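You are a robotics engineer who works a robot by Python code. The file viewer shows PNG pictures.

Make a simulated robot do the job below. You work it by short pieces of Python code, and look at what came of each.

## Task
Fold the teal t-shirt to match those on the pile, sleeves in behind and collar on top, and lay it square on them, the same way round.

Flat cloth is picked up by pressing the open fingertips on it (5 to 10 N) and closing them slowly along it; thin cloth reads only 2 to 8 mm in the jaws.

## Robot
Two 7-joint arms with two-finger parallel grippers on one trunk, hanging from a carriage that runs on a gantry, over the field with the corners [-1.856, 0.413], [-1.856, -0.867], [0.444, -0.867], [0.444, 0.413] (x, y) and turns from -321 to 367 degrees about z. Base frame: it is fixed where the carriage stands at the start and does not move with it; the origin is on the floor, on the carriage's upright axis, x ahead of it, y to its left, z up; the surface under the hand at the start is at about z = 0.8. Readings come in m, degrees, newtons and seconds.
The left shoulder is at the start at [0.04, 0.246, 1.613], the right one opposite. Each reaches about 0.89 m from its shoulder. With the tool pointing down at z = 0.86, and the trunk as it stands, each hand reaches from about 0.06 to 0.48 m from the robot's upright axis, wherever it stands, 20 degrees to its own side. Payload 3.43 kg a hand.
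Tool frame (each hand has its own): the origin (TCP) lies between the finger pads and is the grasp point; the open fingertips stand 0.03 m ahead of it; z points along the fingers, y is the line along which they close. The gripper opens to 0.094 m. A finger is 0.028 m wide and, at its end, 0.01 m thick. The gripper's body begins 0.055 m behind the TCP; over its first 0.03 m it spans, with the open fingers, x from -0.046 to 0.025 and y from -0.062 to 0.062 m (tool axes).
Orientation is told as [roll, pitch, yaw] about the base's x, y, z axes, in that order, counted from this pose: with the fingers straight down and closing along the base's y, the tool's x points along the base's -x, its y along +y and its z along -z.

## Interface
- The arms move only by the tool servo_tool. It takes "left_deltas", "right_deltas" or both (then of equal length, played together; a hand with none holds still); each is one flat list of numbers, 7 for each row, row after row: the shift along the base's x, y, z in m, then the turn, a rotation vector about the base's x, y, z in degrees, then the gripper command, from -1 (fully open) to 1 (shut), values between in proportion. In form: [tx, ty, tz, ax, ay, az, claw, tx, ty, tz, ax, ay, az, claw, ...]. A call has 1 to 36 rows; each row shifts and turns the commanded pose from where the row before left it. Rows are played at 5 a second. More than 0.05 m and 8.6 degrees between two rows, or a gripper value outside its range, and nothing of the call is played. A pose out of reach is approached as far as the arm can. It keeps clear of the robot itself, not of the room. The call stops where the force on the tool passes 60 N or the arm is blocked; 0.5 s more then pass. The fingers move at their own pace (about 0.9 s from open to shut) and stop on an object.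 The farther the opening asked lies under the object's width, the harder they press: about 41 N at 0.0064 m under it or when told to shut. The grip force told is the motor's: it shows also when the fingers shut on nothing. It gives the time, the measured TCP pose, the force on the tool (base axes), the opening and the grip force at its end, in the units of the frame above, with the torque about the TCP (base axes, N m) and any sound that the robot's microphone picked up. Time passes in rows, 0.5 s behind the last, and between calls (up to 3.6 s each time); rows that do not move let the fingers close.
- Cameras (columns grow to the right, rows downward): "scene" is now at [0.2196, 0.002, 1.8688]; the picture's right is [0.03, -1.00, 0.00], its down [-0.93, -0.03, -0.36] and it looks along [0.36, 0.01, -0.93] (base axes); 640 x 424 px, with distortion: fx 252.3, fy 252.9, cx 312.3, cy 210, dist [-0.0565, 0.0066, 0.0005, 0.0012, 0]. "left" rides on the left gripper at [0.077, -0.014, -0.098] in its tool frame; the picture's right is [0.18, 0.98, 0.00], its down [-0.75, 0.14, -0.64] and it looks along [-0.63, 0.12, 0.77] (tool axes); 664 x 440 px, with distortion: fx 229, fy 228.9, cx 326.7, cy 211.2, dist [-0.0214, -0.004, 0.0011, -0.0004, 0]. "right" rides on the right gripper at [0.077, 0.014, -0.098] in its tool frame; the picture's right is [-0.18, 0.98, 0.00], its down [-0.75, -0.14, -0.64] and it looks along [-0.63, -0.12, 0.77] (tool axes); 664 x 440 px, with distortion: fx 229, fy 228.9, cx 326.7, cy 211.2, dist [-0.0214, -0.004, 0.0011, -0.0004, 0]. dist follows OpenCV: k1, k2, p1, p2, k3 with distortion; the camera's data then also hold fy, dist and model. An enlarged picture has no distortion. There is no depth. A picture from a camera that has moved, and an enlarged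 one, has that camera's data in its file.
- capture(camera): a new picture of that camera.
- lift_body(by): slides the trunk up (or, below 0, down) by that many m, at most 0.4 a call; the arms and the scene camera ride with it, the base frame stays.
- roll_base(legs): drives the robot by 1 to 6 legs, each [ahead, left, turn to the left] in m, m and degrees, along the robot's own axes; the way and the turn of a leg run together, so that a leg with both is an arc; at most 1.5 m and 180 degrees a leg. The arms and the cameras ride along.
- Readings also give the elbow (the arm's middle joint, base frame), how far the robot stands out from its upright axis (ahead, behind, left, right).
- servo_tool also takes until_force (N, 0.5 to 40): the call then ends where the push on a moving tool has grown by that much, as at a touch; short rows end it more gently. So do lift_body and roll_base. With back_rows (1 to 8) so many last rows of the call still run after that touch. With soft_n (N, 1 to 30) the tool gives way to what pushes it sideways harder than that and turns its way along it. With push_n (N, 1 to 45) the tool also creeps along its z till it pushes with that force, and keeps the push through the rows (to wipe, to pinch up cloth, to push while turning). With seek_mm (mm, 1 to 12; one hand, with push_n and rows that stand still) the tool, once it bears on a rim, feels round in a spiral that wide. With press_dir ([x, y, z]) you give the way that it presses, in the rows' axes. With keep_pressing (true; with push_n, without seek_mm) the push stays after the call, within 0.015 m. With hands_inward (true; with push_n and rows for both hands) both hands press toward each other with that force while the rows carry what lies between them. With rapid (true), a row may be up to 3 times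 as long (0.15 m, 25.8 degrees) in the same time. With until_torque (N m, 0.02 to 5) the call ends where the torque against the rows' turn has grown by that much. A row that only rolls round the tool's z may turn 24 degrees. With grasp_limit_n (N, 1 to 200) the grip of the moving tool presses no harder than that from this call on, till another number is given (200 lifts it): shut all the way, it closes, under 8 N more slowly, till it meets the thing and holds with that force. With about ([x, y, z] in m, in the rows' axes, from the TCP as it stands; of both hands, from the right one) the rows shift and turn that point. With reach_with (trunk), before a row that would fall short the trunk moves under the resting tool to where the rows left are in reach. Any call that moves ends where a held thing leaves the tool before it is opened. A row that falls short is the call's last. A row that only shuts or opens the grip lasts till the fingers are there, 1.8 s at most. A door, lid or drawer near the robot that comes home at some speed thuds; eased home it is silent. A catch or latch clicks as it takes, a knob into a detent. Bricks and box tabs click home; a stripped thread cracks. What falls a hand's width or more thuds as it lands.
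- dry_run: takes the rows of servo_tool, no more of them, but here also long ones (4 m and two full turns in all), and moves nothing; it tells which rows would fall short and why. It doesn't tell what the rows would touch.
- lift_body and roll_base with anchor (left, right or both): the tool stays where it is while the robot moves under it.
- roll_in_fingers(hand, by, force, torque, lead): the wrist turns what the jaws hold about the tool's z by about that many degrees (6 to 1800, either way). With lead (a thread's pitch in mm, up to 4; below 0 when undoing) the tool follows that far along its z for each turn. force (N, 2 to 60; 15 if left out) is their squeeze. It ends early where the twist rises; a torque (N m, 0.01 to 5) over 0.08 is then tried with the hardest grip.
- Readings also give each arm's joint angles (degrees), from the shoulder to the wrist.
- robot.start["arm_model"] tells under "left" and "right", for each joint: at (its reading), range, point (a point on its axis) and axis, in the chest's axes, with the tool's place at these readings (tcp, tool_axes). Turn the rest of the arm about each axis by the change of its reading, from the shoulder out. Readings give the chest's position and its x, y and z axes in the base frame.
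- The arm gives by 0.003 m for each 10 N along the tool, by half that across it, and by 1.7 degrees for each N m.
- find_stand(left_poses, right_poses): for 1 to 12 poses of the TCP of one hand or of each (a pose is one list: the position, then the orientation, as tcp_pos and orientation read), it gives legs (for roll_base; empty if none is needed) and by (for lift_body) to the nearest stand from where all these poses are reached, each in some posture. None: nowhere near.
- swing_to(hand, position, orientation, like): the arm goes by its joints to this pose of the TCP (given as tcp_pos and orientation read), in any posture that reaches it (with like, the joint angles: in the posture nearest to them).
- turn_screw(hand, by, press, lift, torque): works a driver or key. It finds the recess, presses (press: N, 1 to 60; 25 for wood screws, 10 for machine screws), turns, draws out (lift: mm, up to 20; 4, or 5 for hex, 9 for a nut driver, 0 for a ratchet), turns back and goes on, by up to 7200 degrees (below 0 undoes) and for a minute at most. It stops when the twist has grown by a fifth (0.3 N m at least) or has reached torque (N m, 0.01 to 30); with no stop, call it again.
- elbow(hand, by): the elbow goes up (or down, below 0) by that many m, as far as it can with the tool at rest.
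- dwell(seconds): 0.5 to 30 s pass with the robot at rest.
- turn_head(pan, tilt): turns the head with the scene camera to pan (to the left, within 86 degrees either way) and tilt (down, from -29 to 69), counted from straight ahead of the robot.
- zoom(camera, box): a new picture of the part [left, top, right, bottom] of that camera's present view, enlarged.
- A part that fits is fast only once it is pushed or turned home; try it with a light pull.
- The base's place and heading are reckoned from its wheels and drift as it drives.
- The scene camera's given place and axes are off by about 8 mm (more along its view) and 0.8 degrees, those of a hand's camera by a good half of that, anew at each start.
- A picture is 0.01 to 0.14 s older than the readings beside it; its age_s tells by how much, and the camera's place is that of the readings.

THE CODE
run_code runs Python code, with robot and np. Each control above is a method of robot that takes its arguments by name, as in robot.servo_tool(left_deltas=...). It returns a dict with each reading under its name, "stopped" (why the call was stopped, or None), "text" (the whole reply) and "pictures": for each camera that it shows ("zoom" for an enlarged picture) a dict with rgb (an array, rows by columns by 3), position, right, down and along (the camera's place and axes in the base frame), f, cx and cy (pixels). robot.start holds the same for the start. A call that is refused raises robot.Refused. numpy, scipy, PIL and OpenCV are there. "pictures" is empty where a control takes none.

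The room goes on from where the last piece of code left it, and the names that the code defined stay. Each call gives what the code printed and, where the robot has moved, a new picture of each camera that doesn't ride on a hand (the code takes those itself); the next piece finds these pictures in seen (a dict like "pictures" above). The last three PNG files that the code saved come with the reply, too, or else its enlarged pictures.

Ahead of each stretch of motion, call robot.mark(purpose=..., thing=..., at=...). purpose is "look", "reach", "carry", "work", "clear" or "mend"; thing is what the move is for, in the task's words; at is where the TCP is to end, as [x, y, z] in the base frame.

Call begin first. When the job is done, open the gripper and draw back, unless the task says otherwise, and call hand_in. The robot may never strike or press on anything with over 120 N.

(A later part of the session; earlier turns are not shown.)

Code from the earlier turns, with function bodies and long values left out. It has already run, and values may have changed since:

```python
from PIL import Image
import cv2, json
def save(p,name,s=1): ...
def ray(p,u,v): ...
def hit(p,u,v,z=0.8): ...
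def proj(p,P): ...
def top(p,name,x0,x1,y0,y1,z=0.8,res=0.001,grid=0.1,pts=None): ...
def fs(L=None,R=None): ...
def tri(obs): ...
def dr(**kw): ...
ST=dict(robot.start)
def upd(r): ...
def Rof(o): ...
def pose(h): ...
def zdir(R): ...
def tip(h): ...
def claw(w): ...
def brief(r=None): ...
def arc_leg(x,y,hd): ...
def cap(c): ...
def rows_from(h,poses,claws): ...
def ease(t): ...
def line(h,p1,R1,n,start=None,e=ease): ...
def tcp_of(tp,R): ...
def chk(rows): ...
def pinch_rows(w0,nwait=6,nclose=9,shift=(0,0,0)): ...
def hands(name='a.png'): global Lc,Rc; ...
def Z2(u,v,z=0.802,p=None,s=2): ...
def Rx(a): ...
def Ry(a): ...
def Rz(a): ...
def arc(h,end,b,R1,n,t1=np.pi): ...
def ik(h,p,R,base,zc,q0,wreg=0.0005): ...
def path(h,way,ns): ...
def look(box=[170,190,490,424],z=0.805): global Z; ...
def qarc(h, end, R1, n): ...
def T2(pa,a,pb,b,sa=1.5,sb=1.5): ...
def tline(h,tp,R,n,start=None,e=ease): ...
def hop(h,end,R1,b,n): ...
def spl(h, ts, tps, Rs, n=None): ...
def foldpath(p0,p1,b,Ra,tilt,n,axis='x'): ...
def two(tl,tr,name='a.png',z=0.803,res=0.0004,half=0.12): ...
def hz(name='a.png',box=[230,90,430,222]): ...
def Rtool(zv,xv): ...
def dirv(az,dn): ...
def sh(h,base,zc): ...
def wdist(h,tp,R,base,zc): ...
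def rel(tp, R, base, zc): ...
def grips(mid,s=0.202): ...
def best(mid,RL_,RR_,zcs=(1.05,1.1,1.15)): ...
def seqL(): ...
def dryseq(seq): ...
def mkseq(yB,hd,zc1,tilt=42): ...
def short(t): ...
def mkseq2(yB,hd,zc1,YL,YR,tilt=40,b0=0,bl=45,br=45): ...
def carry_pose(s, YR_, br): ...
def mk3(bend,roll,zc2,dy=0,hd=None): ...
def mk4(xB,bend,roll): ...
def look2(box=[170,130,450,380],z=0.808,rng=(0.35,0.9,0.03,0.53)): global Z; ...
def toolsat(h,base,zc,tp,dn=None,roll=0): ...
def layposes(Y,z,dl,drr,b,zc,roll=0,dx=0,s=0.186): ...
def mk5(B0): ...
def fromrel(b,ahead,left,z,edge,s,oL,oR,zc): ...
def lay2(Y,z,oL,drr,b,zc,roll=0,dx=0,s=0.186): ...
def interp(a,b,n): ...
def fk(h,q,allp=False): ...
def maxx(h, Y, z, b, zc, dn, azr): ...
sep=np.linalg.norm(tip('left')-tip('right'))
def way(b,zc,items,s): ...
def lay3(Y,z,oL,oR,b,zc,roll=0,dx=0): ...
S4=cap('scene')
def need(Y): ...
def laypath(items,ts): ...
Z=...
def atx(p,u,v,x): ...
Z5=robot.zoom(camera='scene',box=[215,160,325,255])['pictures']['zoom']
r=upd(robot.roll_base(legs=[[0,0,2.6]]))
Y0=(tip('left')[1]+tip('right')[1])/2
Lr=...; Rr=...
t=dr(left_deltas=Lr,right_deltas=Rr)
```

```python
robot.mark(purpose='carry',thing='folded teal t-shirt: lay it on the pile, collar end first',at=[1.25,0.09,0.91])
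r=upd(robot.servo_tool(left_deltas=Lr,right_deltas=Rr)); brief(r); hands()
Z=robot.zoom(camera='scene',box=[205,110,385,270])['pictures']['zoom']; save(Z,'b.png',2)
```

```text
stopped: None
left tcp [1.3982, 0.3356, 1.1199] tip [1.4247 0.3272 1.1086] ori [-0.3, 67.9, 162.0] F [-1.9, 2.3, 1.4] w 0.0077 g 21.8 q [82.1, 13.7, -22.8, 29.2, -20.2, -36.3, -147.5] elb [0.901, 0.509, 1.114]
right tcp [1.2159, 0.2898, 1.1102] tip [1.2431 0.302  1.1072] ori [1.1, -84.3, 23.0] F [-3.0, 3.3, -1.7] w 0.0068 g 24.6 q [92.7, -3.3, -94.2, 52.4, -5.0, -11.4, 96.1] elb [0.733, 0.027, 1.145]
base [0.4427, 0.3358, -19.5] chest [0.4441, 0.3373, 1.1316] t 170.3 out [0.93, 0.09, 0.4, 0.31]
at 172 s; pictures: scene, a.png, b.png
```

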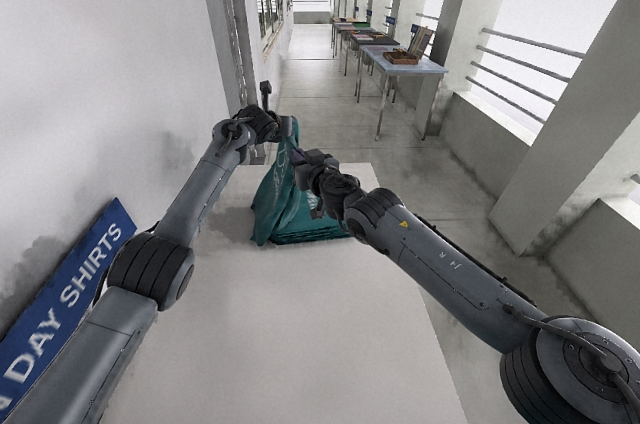

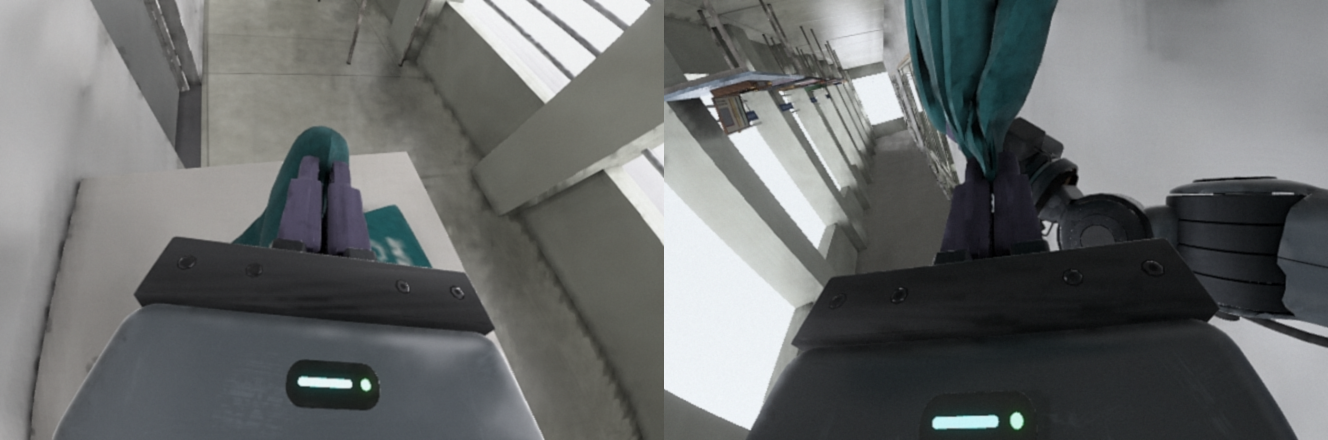

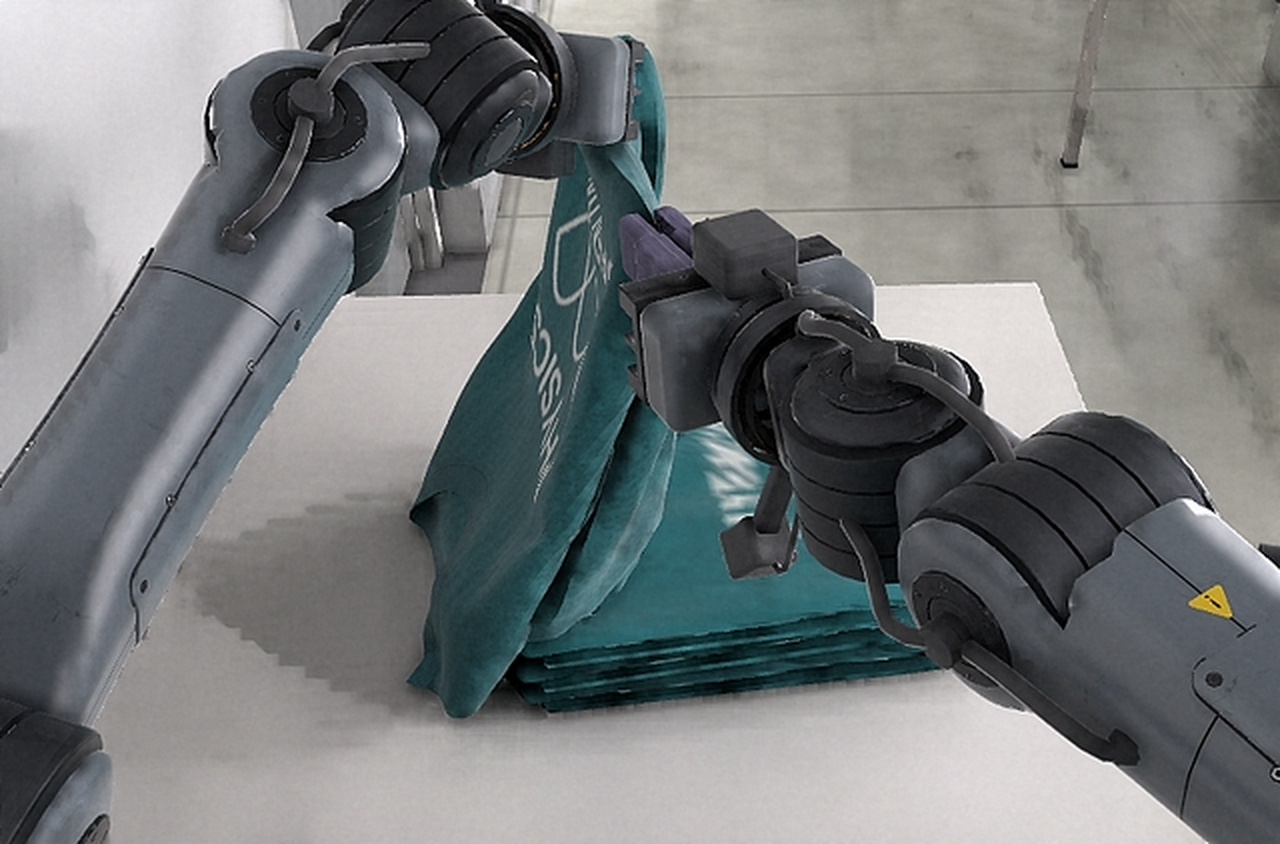

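```python
def ride(dy,dx=0.0,dh=0,**kw):
    b=ST['robot x, y, heading']; r=upd(robot.roll_base(legs=[arc_leg(b[0]+dx,b[1]+dy,b[2]+dh)],**kw)); print('ride',r['stopped'],'cut' in r['text'],ST['robot x, y, heading'],tip('left').round(3),tip('right').round(3)); return r
ride(-0.055)
Za=robot.zoom(camera='scene',box=[185,110,385,270])['pictures']['zoom']; save(Za,'c.png',1.5)
r=upd(robot.lift_body(by=-0.08)); brief(r); hands()
Z=robot.zoom(camera='scene',box=[185,100,385,260])['pictures']['zoom']; save(Z,'b.png',2)
```

```text
ride None False [0.4431, 0.2827, -19.6] [1.424 0.27  1.108] [1.243 0.245 1.108]
stopped: None
left tcp [1.3977, 0.2795, 1.0404] tip [1.4242 0.271  1.0292] ori [-0.2, 68.0, 162.0] F [-0.4, -0.4, 1.4] w 0.0077 g 21.2 q [81.5, 13.7, -22.4, 29.9, -20.0, -36.5, -147.8] elb [0.9, 0.453, 1.033]
right tcp [1.2163, 0.2343, 1.0321] tip [1.2435 0.2465 1.0291] ori [0.0, -84.2, 24.1] F [-3.7, 1.0, -1.7] w 0.0068 g 24.5 q [93.5, -3.4, -96.0, 52.3, -4.5, -11.2, 97.9] elb [0.732, -0.028, 1.071]
base [0.4431, 0.2826, -19.6] chest [0.4442, 0.2819, 1.054] t 176.8 out [0.93, 0.09, 0.39, 0.31]
at 179 s; pictures: scene, c.png, a.png, b.png
```

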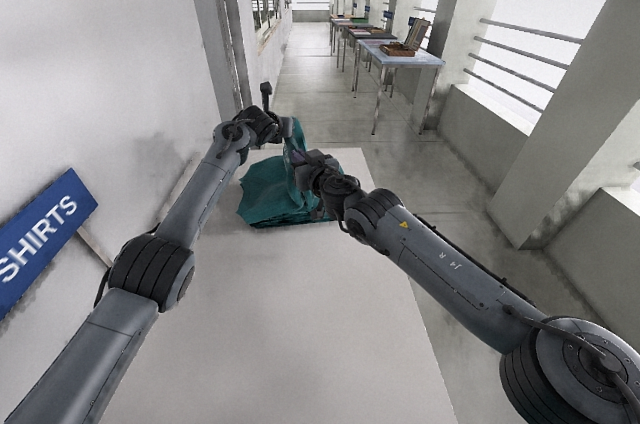

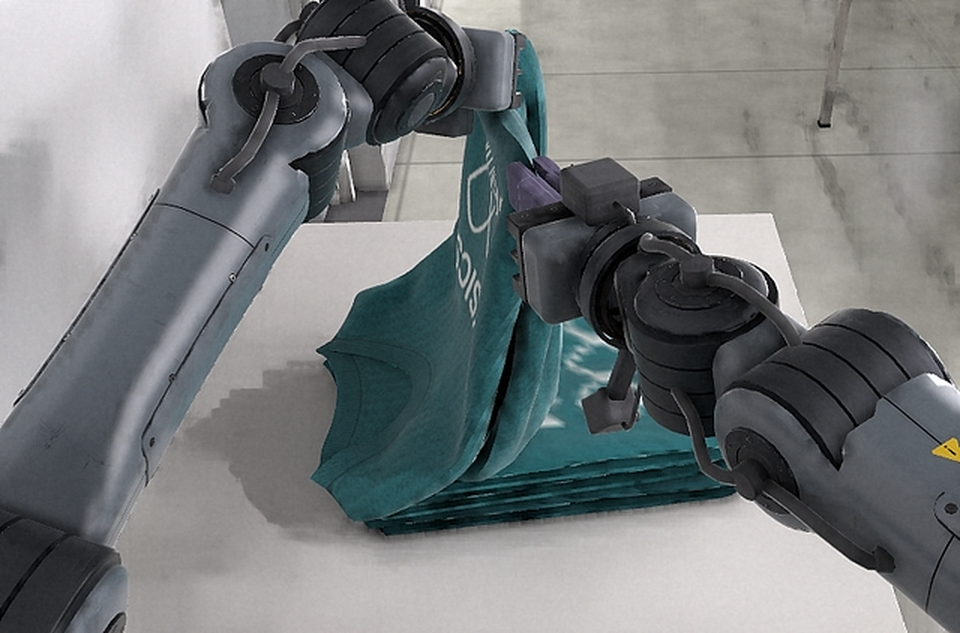

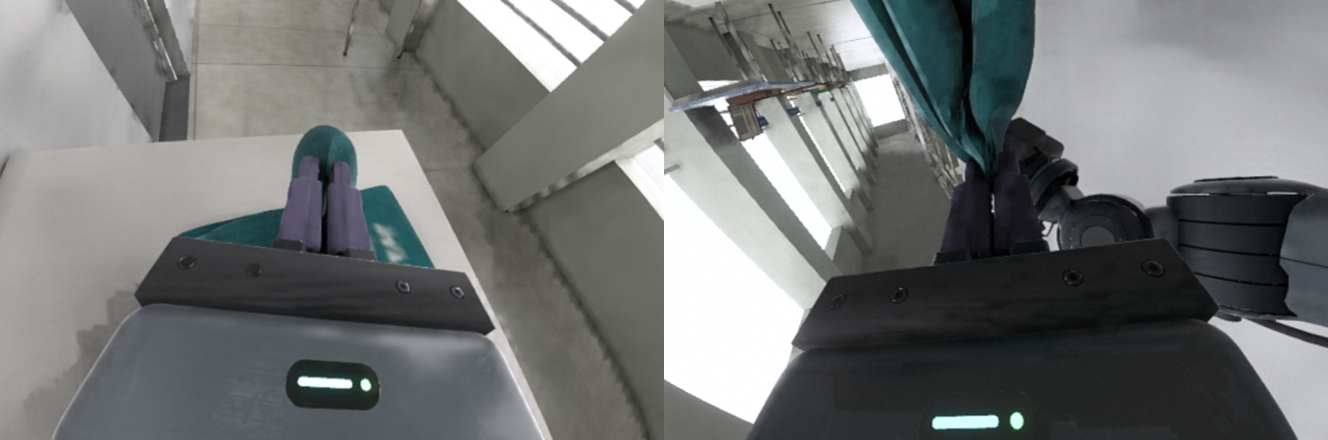

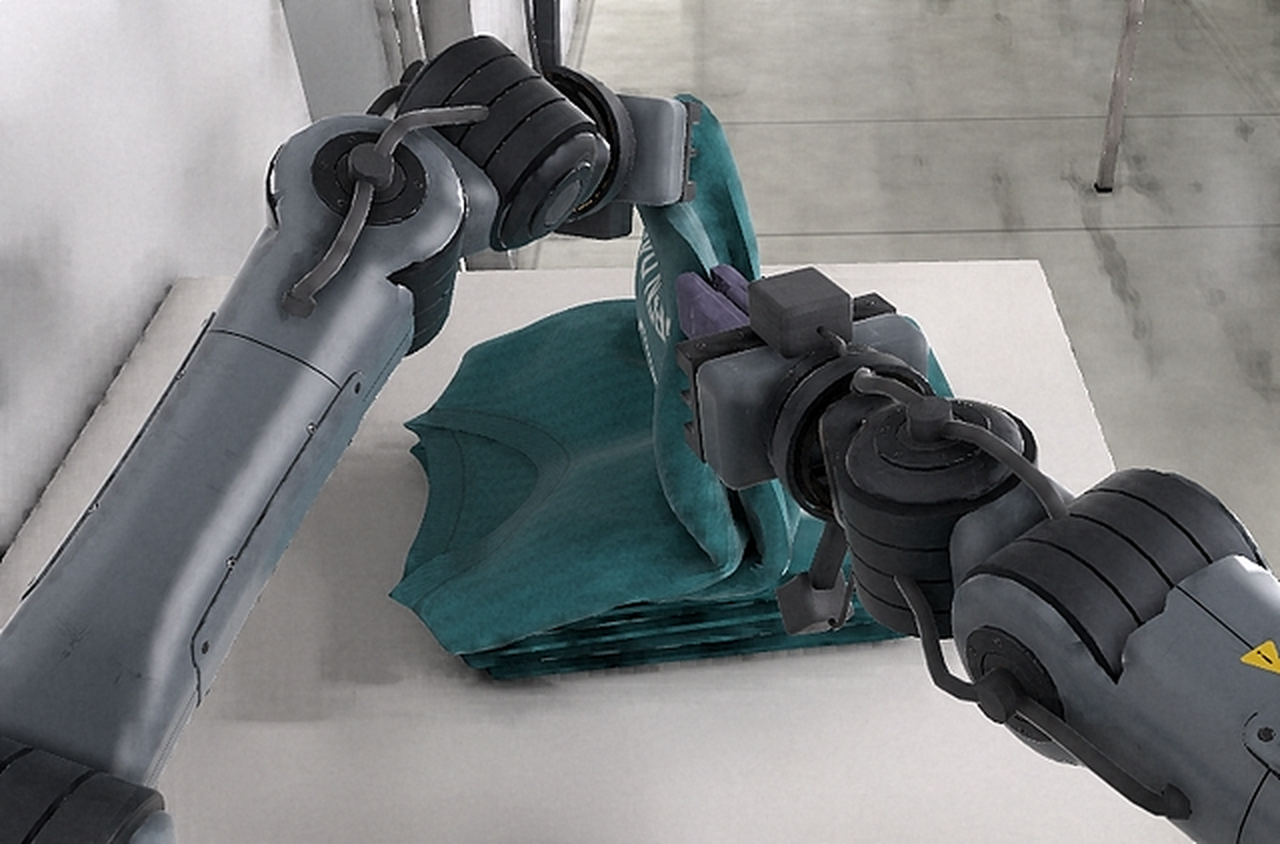

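```python
top(Z,'c.png',1.1,1.6,0.0,0.55,z=0.875,res=0.0006,grid=0.05)
for Y,z in[(0.11,0.905),(0.18,0.955)]:
  gl,gr=grips([need(Y),Y,z],sep); print('Y',Y,'need',gl[0].round(3),gr[0].round(3))
  for zc in(1.054,1.02):
    for hd in(-19.6,-22):
        s=''
        for dy in(-0.05,-0.03,-0.015,0,0.015,0.03):
            b=[0.444,Y+dy,hd]
            l=maxx('left',gl[1],z,b,zc,(21,40),(-30,-8))[0][0][0]-gl[0]; r_=maxx('right',gr[1],z,b,zc,(-10,20),(0,35))[0][0][0]-gr[0]
            s+=f' {dy:+.3f}:{l*100:+.1f}/{r_*100:+.1f}'
        print('  ',zc,hd,s)
```

```text
Y 0.11 need 1.461 1.279
   1.054 -19.6  -0.050:-0.9/-2.5 -0.030:-1.3/-1.6 -0.015:-1.6/-1.0 +0.000:-1.9/-0.5 +0.015:-2.3/+0.0 +0.030:-2.7/+0.5
   1.054 -22  -0.050:+0.1/-3.9 -0.030:-0.3/-3.0 -0.015:-0.6/-2.4 +0.000:-0.9/-1.8 +0.015:-1.3/-1.2 +0.030:-1.7/-0.7
   1.02 -19.6  -0.050:-0.8/-2.0 -0.030:-1.2/-1.1 -0.015:-1.5/-0.5 +0.000:-1.8/+0.0 +0.015:-2.2/+0.5 +0.030:-2.6/+1.0
   1.02 -22  -0.050:+0.2/-3.5 -0.030:-0.1/-2.5 -0.015:-0.4/-1.9 +0.000:-0.8/-1.3 +0.015:-1.1/-0.8 +0.030:-1.5/-0.3
Y 0.18 need 1.452 1.27
   1.054 -19.6  -0.050:+0.2/-0.9 -0.030:-0.2/-0.0 -0.015:-0.5/+0.6 +0.000:-0.9/+1.1 +0.015:-1.2/+1.6 +0.030:-1.6/+2.1
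   1.054 -22  -0.050:+1.1/-2.3 -0.030:+0.8/-1.4 -0.015:+0.5/-0.8 +0.000:+0.2/-0.2 +0.015:-0.2/+0.4 +0.030:-0.6/+0.9
   1.02 -19.6  -0.050:+0.0/-0.6 -0.030:-0.4/+0.3 -0.015:-0.7/+0.9 +0.000:-1.0/+1.4 +0.015:-1.4/+1.9 +0.030:-1.8/+2.4
   1.02 -22  -0.050:+1.0/-2.0 -0.030:+0.6/-1.1 -0.015:+0.3/-0.5 +0.000:+0.0/+0.1 +0.015:-0.3/+0.7 +0.030:-0.7/+1.2
at 179 s; pictures: c.png
```

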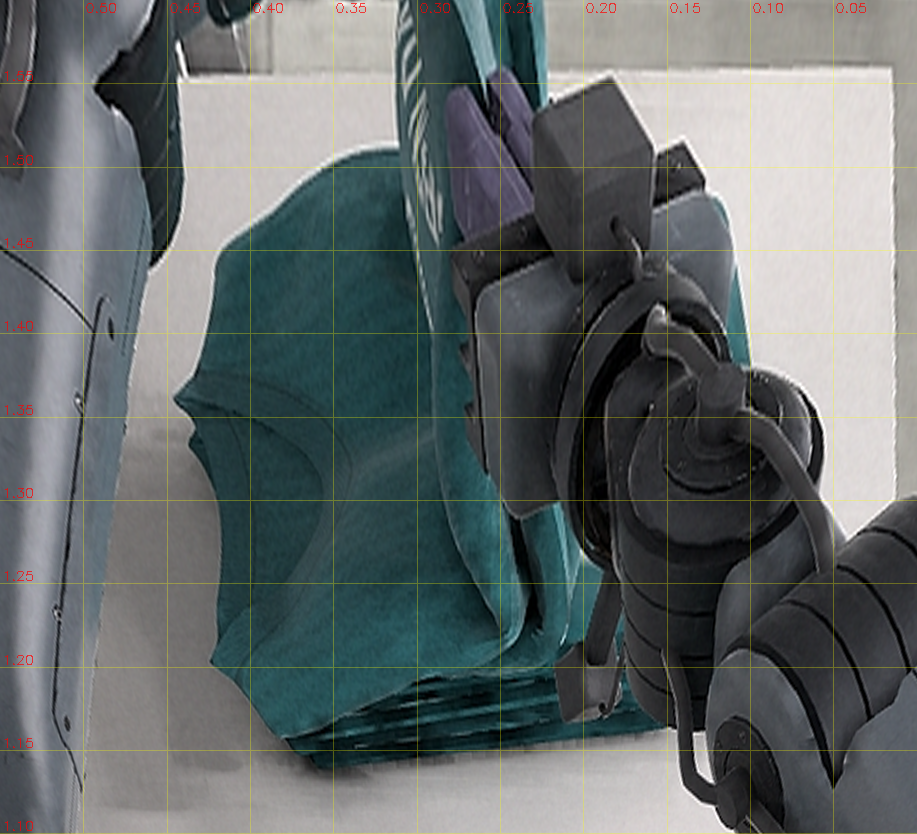

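```python
ride(-0.10,anchor='both')
for dx in(-0.004,-0.007,-0.010,-0.013):
    Lr,Rr=laypath([(0.225,1.015,(-15,21),(23,7),3,(dx-0.014)/2),(0.20,0.985,(-14,21),(21,9),8,dx)],[3,7])
    t=dr(left_deltas=Lr,right_deltas=Rr);print(dx,chk(Lr),chk(Rr),short(t))
    if 'every row' in t: break
```

```text
ride None False [0.4426, 0.1834, -19.4] [1.423 0.272 1.028] [1.242 0.247 1.028]
-0.004 (7, np.float64(0.0153), np.float64(1.21)) (7, np.float64(0.0144), np.float64(1.46)) every row is in reach
at 187 s; pictures: scene
```

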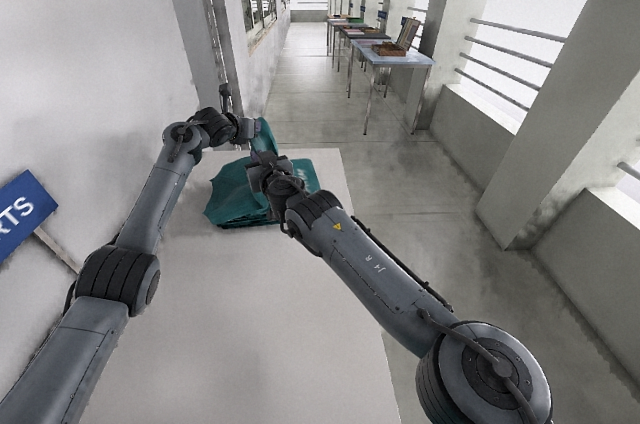

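```python
Lr,Rr=laypath([(0.225,1.015,(-15,21),(23,7),3,-0.011),(0.20,0.985,(-14,21),(21,9),8,-0.007)],[3,7])
r=upd(robot.servo_tool(left_deltas=Lr,right_deltas=Rr)); print(r['stopped'],tip('left'),tip('right'))
ride(-0.042); brief(); hands()
Z=robot.zoom(camera='scene',box=[175,105,355,255])['pictures']['zoom']; save(Z,'b.png',2)
```

```text
None [1.44193228 0.21235261 0.9852757 ] [1.25983175 0.1880067  0.98462527]
ride None False [0.4392, 0.142, -19.6] [1.442 0.169 0.985] [1.261 0.144 0.985]
left tcp [1.4151, 0.1755, 0.996] tip [1.4423 0.1688 0.9853] ori [-20.3, 67.6, 144.3] F [-2.1, 1.4, 0.4] w 0.0077 g 21.3 q [80.4, 16.1, -29.0, 25.1, -16.9, -29.1, -151.5] elb [0.901, 0.324, 1.026]
right tcp [1.2334, 0.1337, 0.9893] tip [1.2611 0.1442 0.9846] ori [39.5, -78.4, -19.3] F [-3.5, 0.4, -1.3] w 0.0068 g 24.3 q [87.3, -15.0, -89.6, 37.2, -7.2, -11.9, 96.9] elb [0.738, -0.099, 1.039]
base [0.4392, 0.142, -19.6] chest [0.443, 0.1401, 1.054] t 192.3 out [0.94, 0.09, 0.42, 0.32]
at 193 s; pictures: scene, a.png, b.png
```

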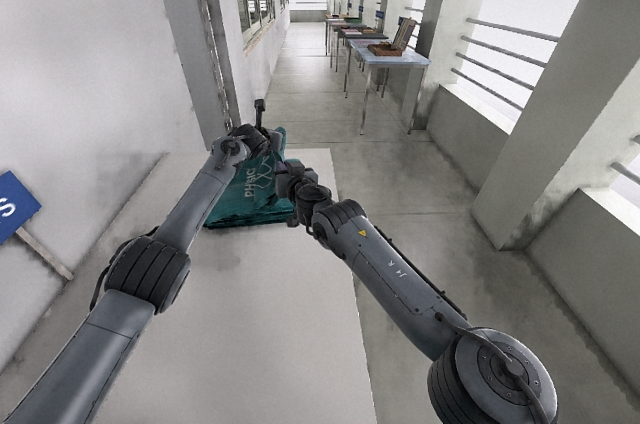

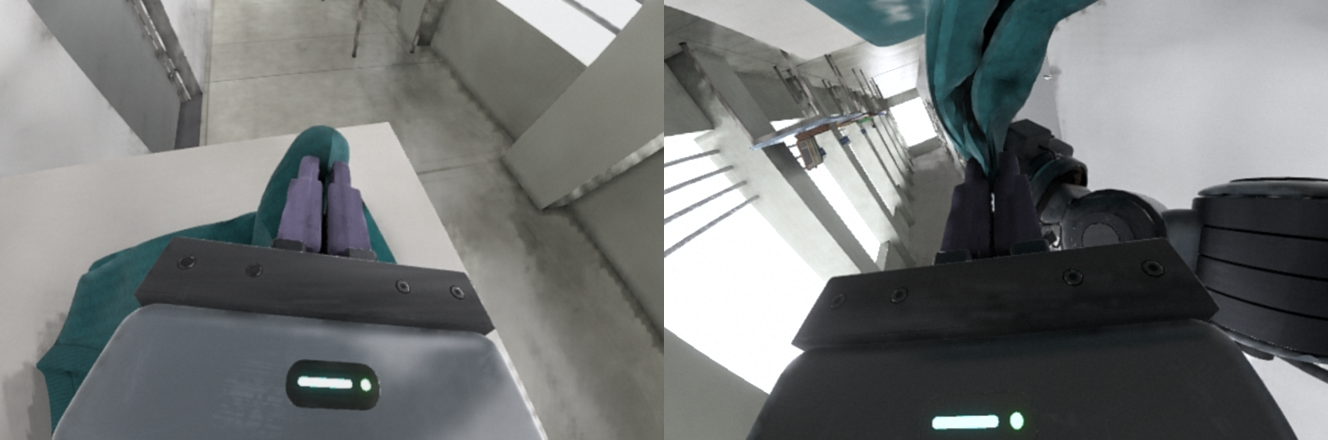

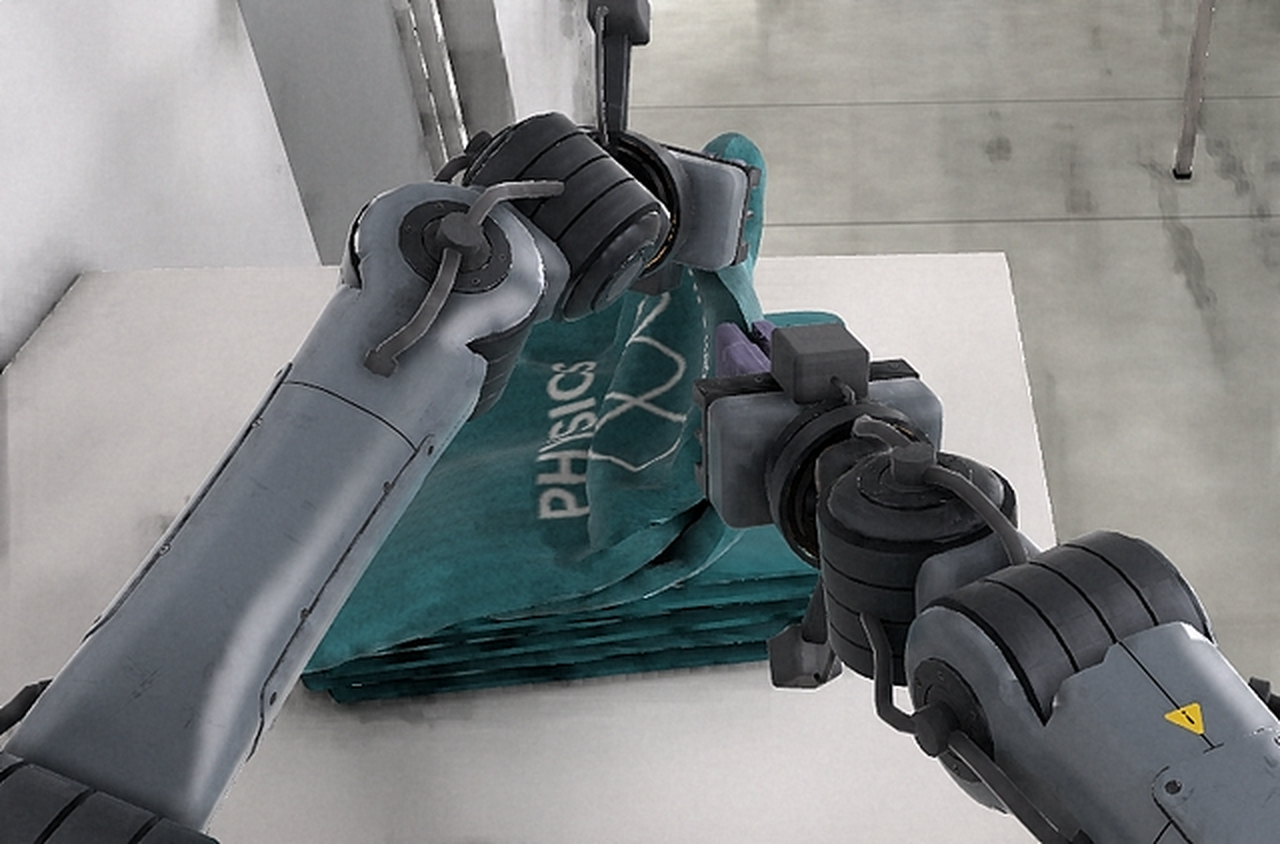

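```python
for dx in(-0.006,-0.009,-0.012,-0.015):
    Lr,Rr=laypath([(0.15,0.955,(-14,22),(20,10),18,-0.011),(0.145,0.93,(-14,22),(19,11),30,dx)],[3,6])
    t=dr(left_deltas=Lr,right_deltas=Rr);print(dx,chk(Lr),chk(Rr),short(t))
    if 'every row' in t: break
if 'every row' in t:
    r=upd(robot.servo_tool(left_deltas=Lr,right_deltas=Rr)); print(r['stopped'],tip('left'),tip('right'))
    ride(-0.027,dx=0.003); brief(); hands()
    Z=robot.zoom(camera='scene',box=[175,105,355,255])['pictures']['zoom']; save(Z,'b.png',2)
```

```text
-0.006 (6, np.float64(0.0108), np.float64(3.84)) (6, np.float64(0.0105), np.float64(4.23)) left hand would fall short: row 5, 6 (row 5: joint 7 at its end (1 is at the shoulder); short by 0.008 m and 3.0 degrees; no clear posture reaches the last pose from here
-0.009 (6, np.float64(0.0108), np.float64(3.84)) (6, np.float64(0.0105), np.float64(4.23)) left hand would fall short: row 6 (row 6: joint 7 at its end (1 is at the shoulder); short by 0.009 m and 4.0 degrees; the last pose is in reach with the trunk moved by -0.05 m
-0.012 (6, np.float64(0.0109), np.float64(3.84)) (6, np.float64(0.0105), np.float64(4.23)) every row is in reach
None [1.44440563 0.15958242 0.9310942 ] [1.26322155 0.13499213 0.929841  ]
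ride None False [0.4424, 0.1118, -19.5] [1.445 0.123 0.931] [1.264 0.098 0.93 ]
left tcp [1.4176, 0.1297, 0.9419] tip [1.4446 0.1229 0.9307] ori [-50.8, 53.7, 109.1] F [-2.2, -0.7, 0.8] w 0.0076 g 21.0 q [81.7, 11.9, -32.6, 13.0, -13.7, -20.6, -173.4] elb [0.898, 0.269, 1.033]
right tcp [1.2363, 0.0887, 0.9356] tip [1.2641 0.0983 0.9299] ori [68.5, -58.6, -52.4] F [-2.5, 0.7, -1.5] w 0.0068 g 24.3 q [78.9, -15.8, -80.5, 34.4, -5.8, -12.9, 105.3] elb [0.735, -0.122, 1.0]
base [0.4424, 0.1118, -19.5] chest [0.4439, 0.1073, 1.0558] t 195.8 out [0.95, 0.09, 0.39, 0.32]
at 197 s; pictures: scene, a.png, b.png
```

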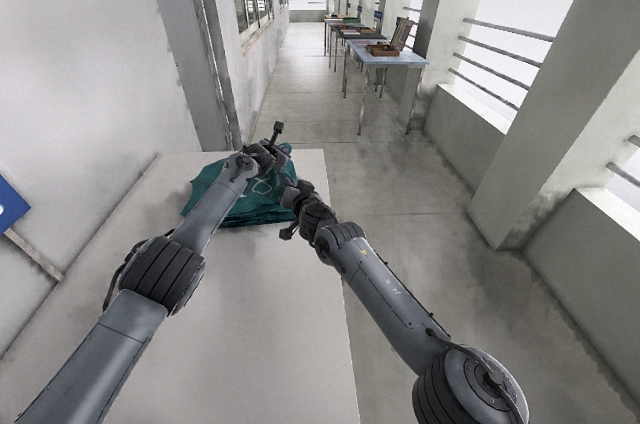

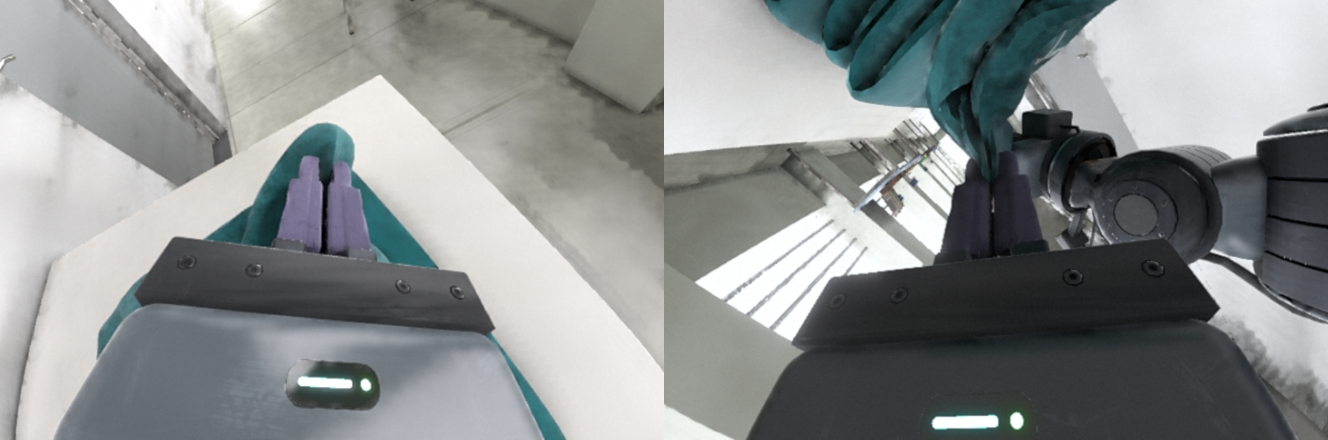

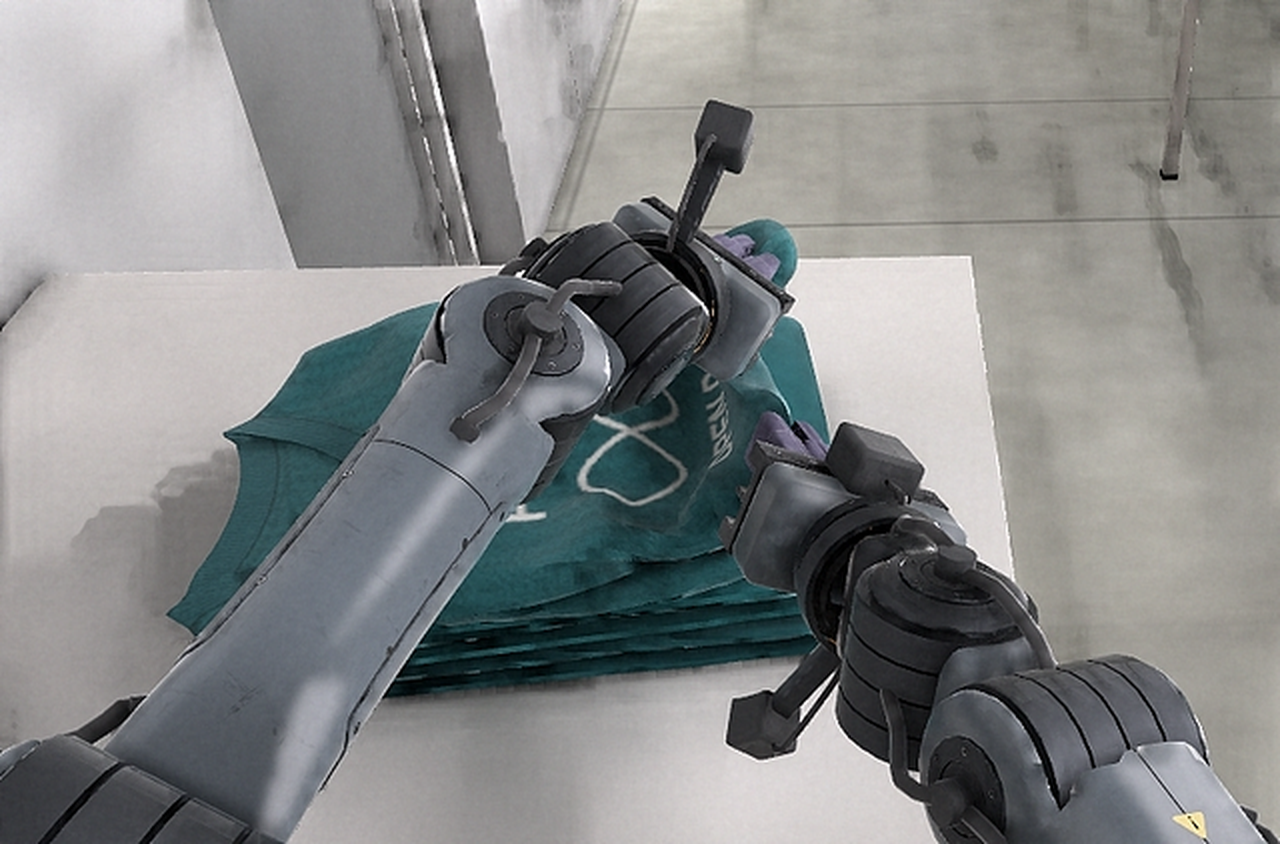

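```python
print(tip('left'), tip('right'))
p=cap('scene'); save(p,'s.png',2)
hands()
```

```text
[1.44456874 0.1228674  0.93067491] [1.26414091 0.0982952  0.92987148]
at 197 s; pictures: s.png, a.png
```

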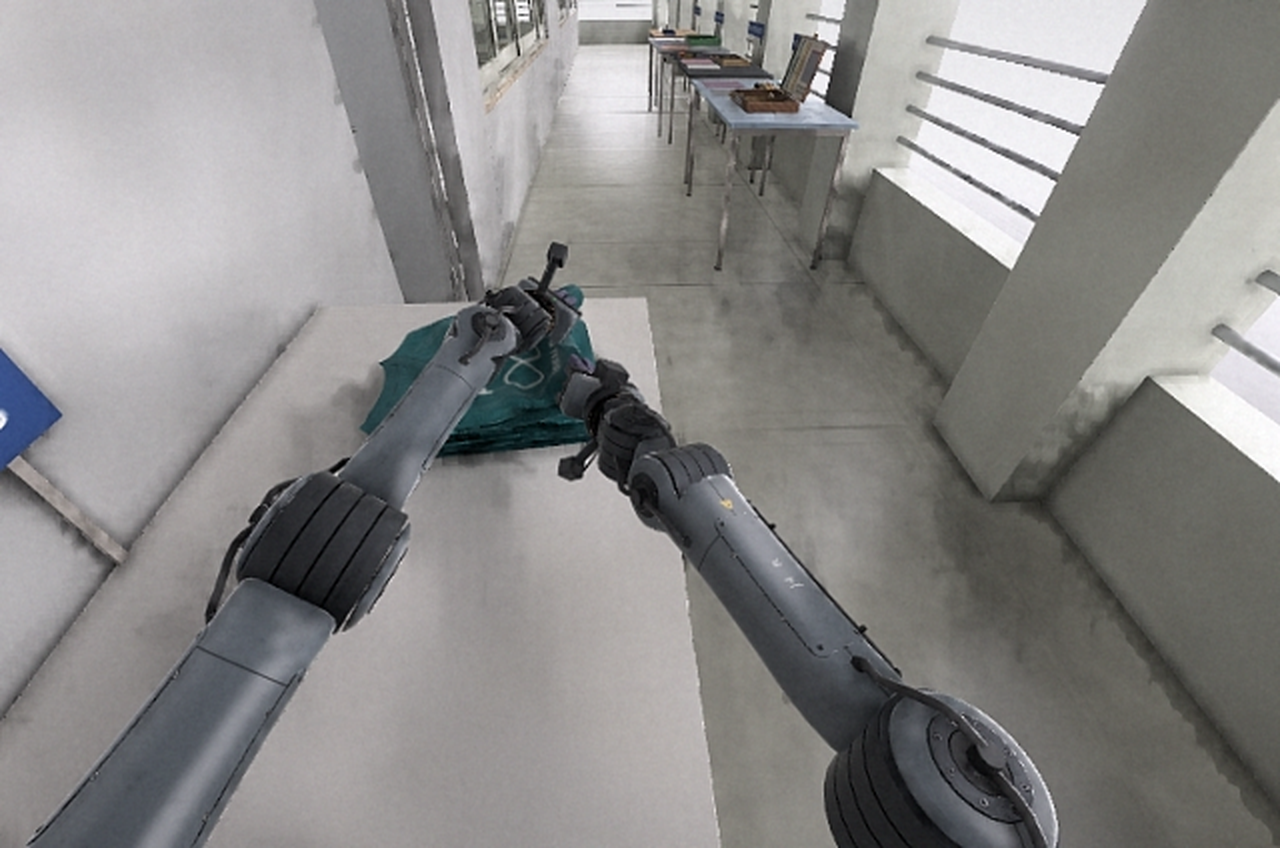

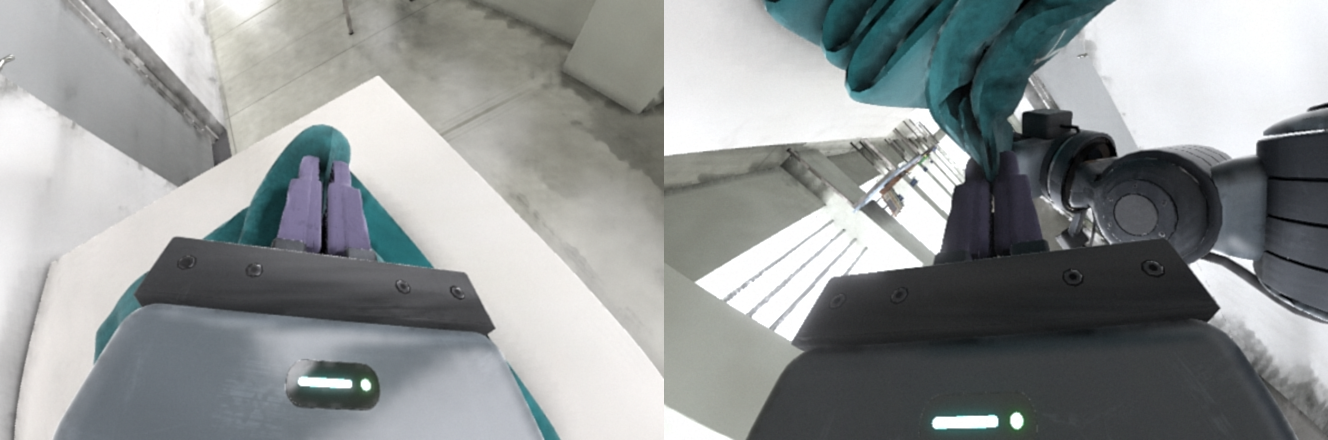

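```python
z=robot.zoom(camera='scene',box=[170,120,330,240])['pictures']['zoom']; Image.fromarray(z['rgb']).save('z1.png')
z2=robot.zoom(camera='right',box=[60,0,480,220])['pictures']['zoom']; Image.fromarray(z2['rgb'][::-1,::-1]).save('z2.png')
for h in('left','right'):
    p_,R_=pose(h); print(h,p_,R_.as_matrix().round(2), zdir(R_).round(2))
print(Rc['position'],Lc['position'])
```

```text
left [1.4176 0.1297 0.9419] [[-0.19 -0.39 -0.9 ]
 [ 0.56 -0.8   0.23]
 [-0.81 -0.46  0.37]] [ 0.9  -0.23 -0.37]
right [1.2363 0.0887 0.9356] [[ 0.32 -0.19 -0.93]
 [-0.41  0.85 -0.32]
 [ 0.85  0.48  0.19]] [ 0.93  0.32 -0.19]
[1.1172 0.1064 0.8959] [1.35   0.1261 1.0469]
at 197 s; pictures: z1.png, z2.png
```

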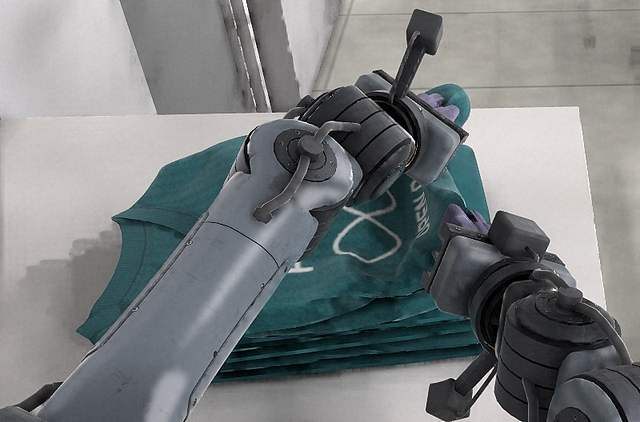

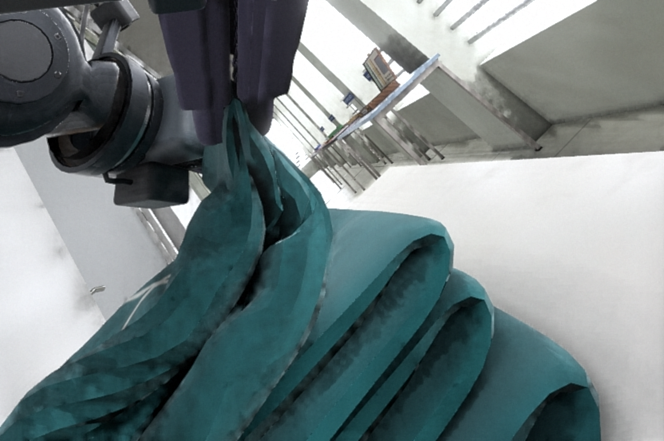

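```python
def side(p,name,xfun,y0,y1,z0,z1,res=0.0003,grid=0.02):
    ys=np.arange(y1,y0,-res); zs=np.arange(z1,z0,-res)
    Z,Y=np.meshgrid(zs,ys,indexing='ij')
    uv=proj(p,np.stack([xfun(Y),Y,Z],-1)).astype(np.float32)
    im=cv2.remap(p['rgb'],uv[...,0],uv[...,1],cv2.INTER_CUBIC); ov=im.copy()
    for zz in np.arange(np.ceil(z0/grid)*grid,z1,grid):
        r_=int(round((z1-zz)/res)); cv2.line(ov,(0,r_),(im.shape[1],r_),(255,255,0),1); cv2.putText(im,'%.2f'%zz,(2,r_-3),0,0.45,(255,0,0),1)
    for y in np.arange(np.ceil(y0/grid)*grid,y1,grid):
        c=int(round((y1-y)/res)); cv2.line(ov,(c,0),(c,im.shape[0]),(255,255,0),1); cv2.putText(im,'%.2f'%y,(c+2,12),0,0.45,(255,0,0),1)
    im=cv2.addWeighted(im,0.7,ov,0.3,0); Image.fromarray(im).save(name)
side(Rc,'sd.png',lambda Y:1.246-(Y-0.08)*0.133,0.0,0.32,0.78,0.98)
```

```text
at 197 s; pictures: sd.png
```

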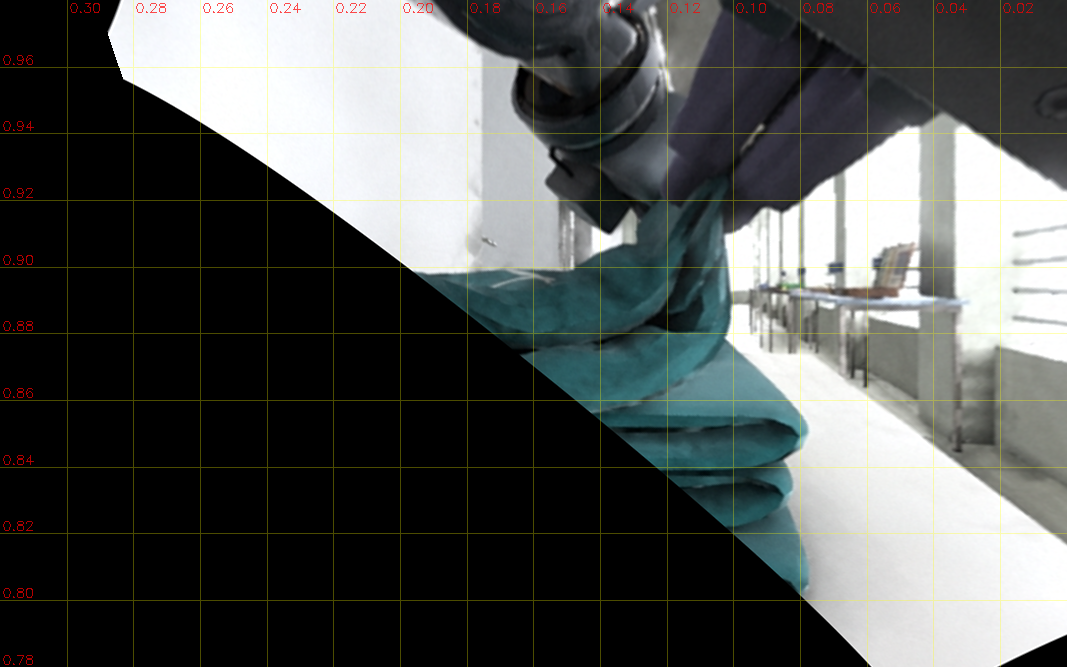

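```python
for Y,z,dx in [(0.100,0.903,-0.016),(0.100,0.903,-0.020),(0.100,0.903,-0.024)]:
    Lr,Rr=laypath([(Y,z,(-14,22),(19,11),30,dx)],[4])
    print(Y,z,dx, np.array(Lr).reshape(-1,7).sum(0).round(3), np.array(Rr).reshape(-1,7).sum(0).round(3)); print(dr(left_deltas=Lr,right_deltas=Rr)[:600])
```

```text
0.1 0.903 -0.016 [ 2.00e-03 -1.10e-02 -2.80e-02  1.10e-01  0.00e+00  1.74e-01  4.00e+00] [ 0.    -0.011 -0.027  0.374  0.12  -0.093  4.   ]
left hand would fall short: row 2 (row 2: joint 4, 7 at its end (1 is at the shoulder); short by 0.009 m and 0.0 degrees; the last pose is in reach with the trunk moved by -0.05 m; with reach_with the robot looks for a place from which the rows are in reach)
0.1 0.903 -0.02 [-2.00e-03 -1.10e-02 -2.80e-02  1.10e-01  0.00e+00  1.74e-01  4.00e+00] [-0.004 -0.011 -0.027  0.374  0.12  -0.093  4.   ]
every row is in reach
0.1 0.903 -0.024 [-0.006 -0.011 -0.028  0.11   0.     0.174  4.   ] [-0.008 -0.011 -0.027  0.374  0.12  -0.093  4.   ]
every row is in reach
at 197 s; pictures: scene
```

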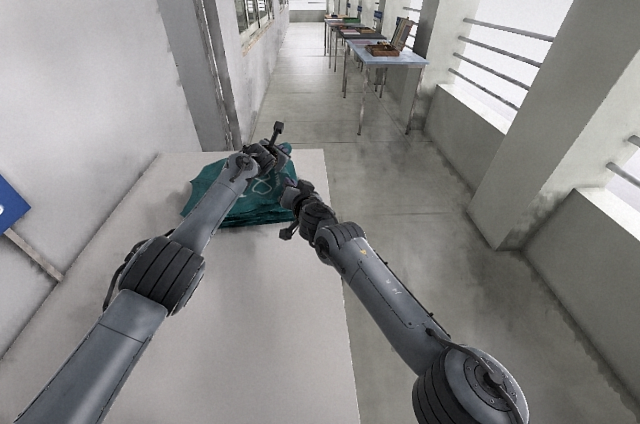

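```python
Lr,Rr=laypath([(0.100,0.908,(-14,22),(19,11),30,-0.019)],[4])
t=dr(left_deltas=Lr,right_deltas=Rr); print(t[:300])
if 'every row' not in t:
    Lr,Rr=laypath([(0.100,0.908,(-14,22),(19,11),30,-0.020)],[4])
robot.mark(purpose='carry',thing='teal t-shirt',at=[float(v) for v in pose('left')[0]+np.array(Lr).reshape(-1,7).sum(0)[:3]])
r=upd(robot.servo_tool(left_deltas=Lr,right_deltas=Rr)); brief(r)
hands()
side(Rc,'sd.png',lambda Y:1.246-(Y-0.08)*0.133,0.0,0.32,0.78,0.98)
z=robot.zoom(camera='scene',box=[170,120,330,240])['pictures']['zoom']; Image.fromarray(z['rgb']).save('z1.png')
```

```text
left hand would fall short: row 4 (row 4: joint 7 at its end (1 is at the shoulder); short by 0.008 m and 0.0 degrees; another posture of the arm reaches the last pose; with reach_with the robot looks for a place from which the rows are in reach)
stopped: None
left tcp [1.4141, 0.126, 0.9209] tip [1.4411 0.1193 0.9097] ori [-51.1, 53.5, 109.0] F [-2.3, 0.9, 0.3] w 0.0076 g 21.0 q [79.5, 11.3, -33.7, 14.0, -12.0, -20.1, -172.3] elb [0.896, 0.265, 1.02]
right tcp [1.2333, 0.0843, 0.9131] tip [1.2611 0.0939 0.9074] ori [68.9, -58.4, -52.7] F [-1.9, 2.1, 0.1] w 0.0068 g 24.7 q [76.7, -14.0, -81.4, 36.2, -4.0, -12.5, 104.5] elb [0.732, -0.133, 0.985]
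base [0.442, 0.1114, -19.5] chest [0.4439, 0.1124, 1.055] t 198.4 out [0.94, 0.09, 0.39, 0.32]
at 199 s; pictures: scene, a.png, sd.png, z1.png
```

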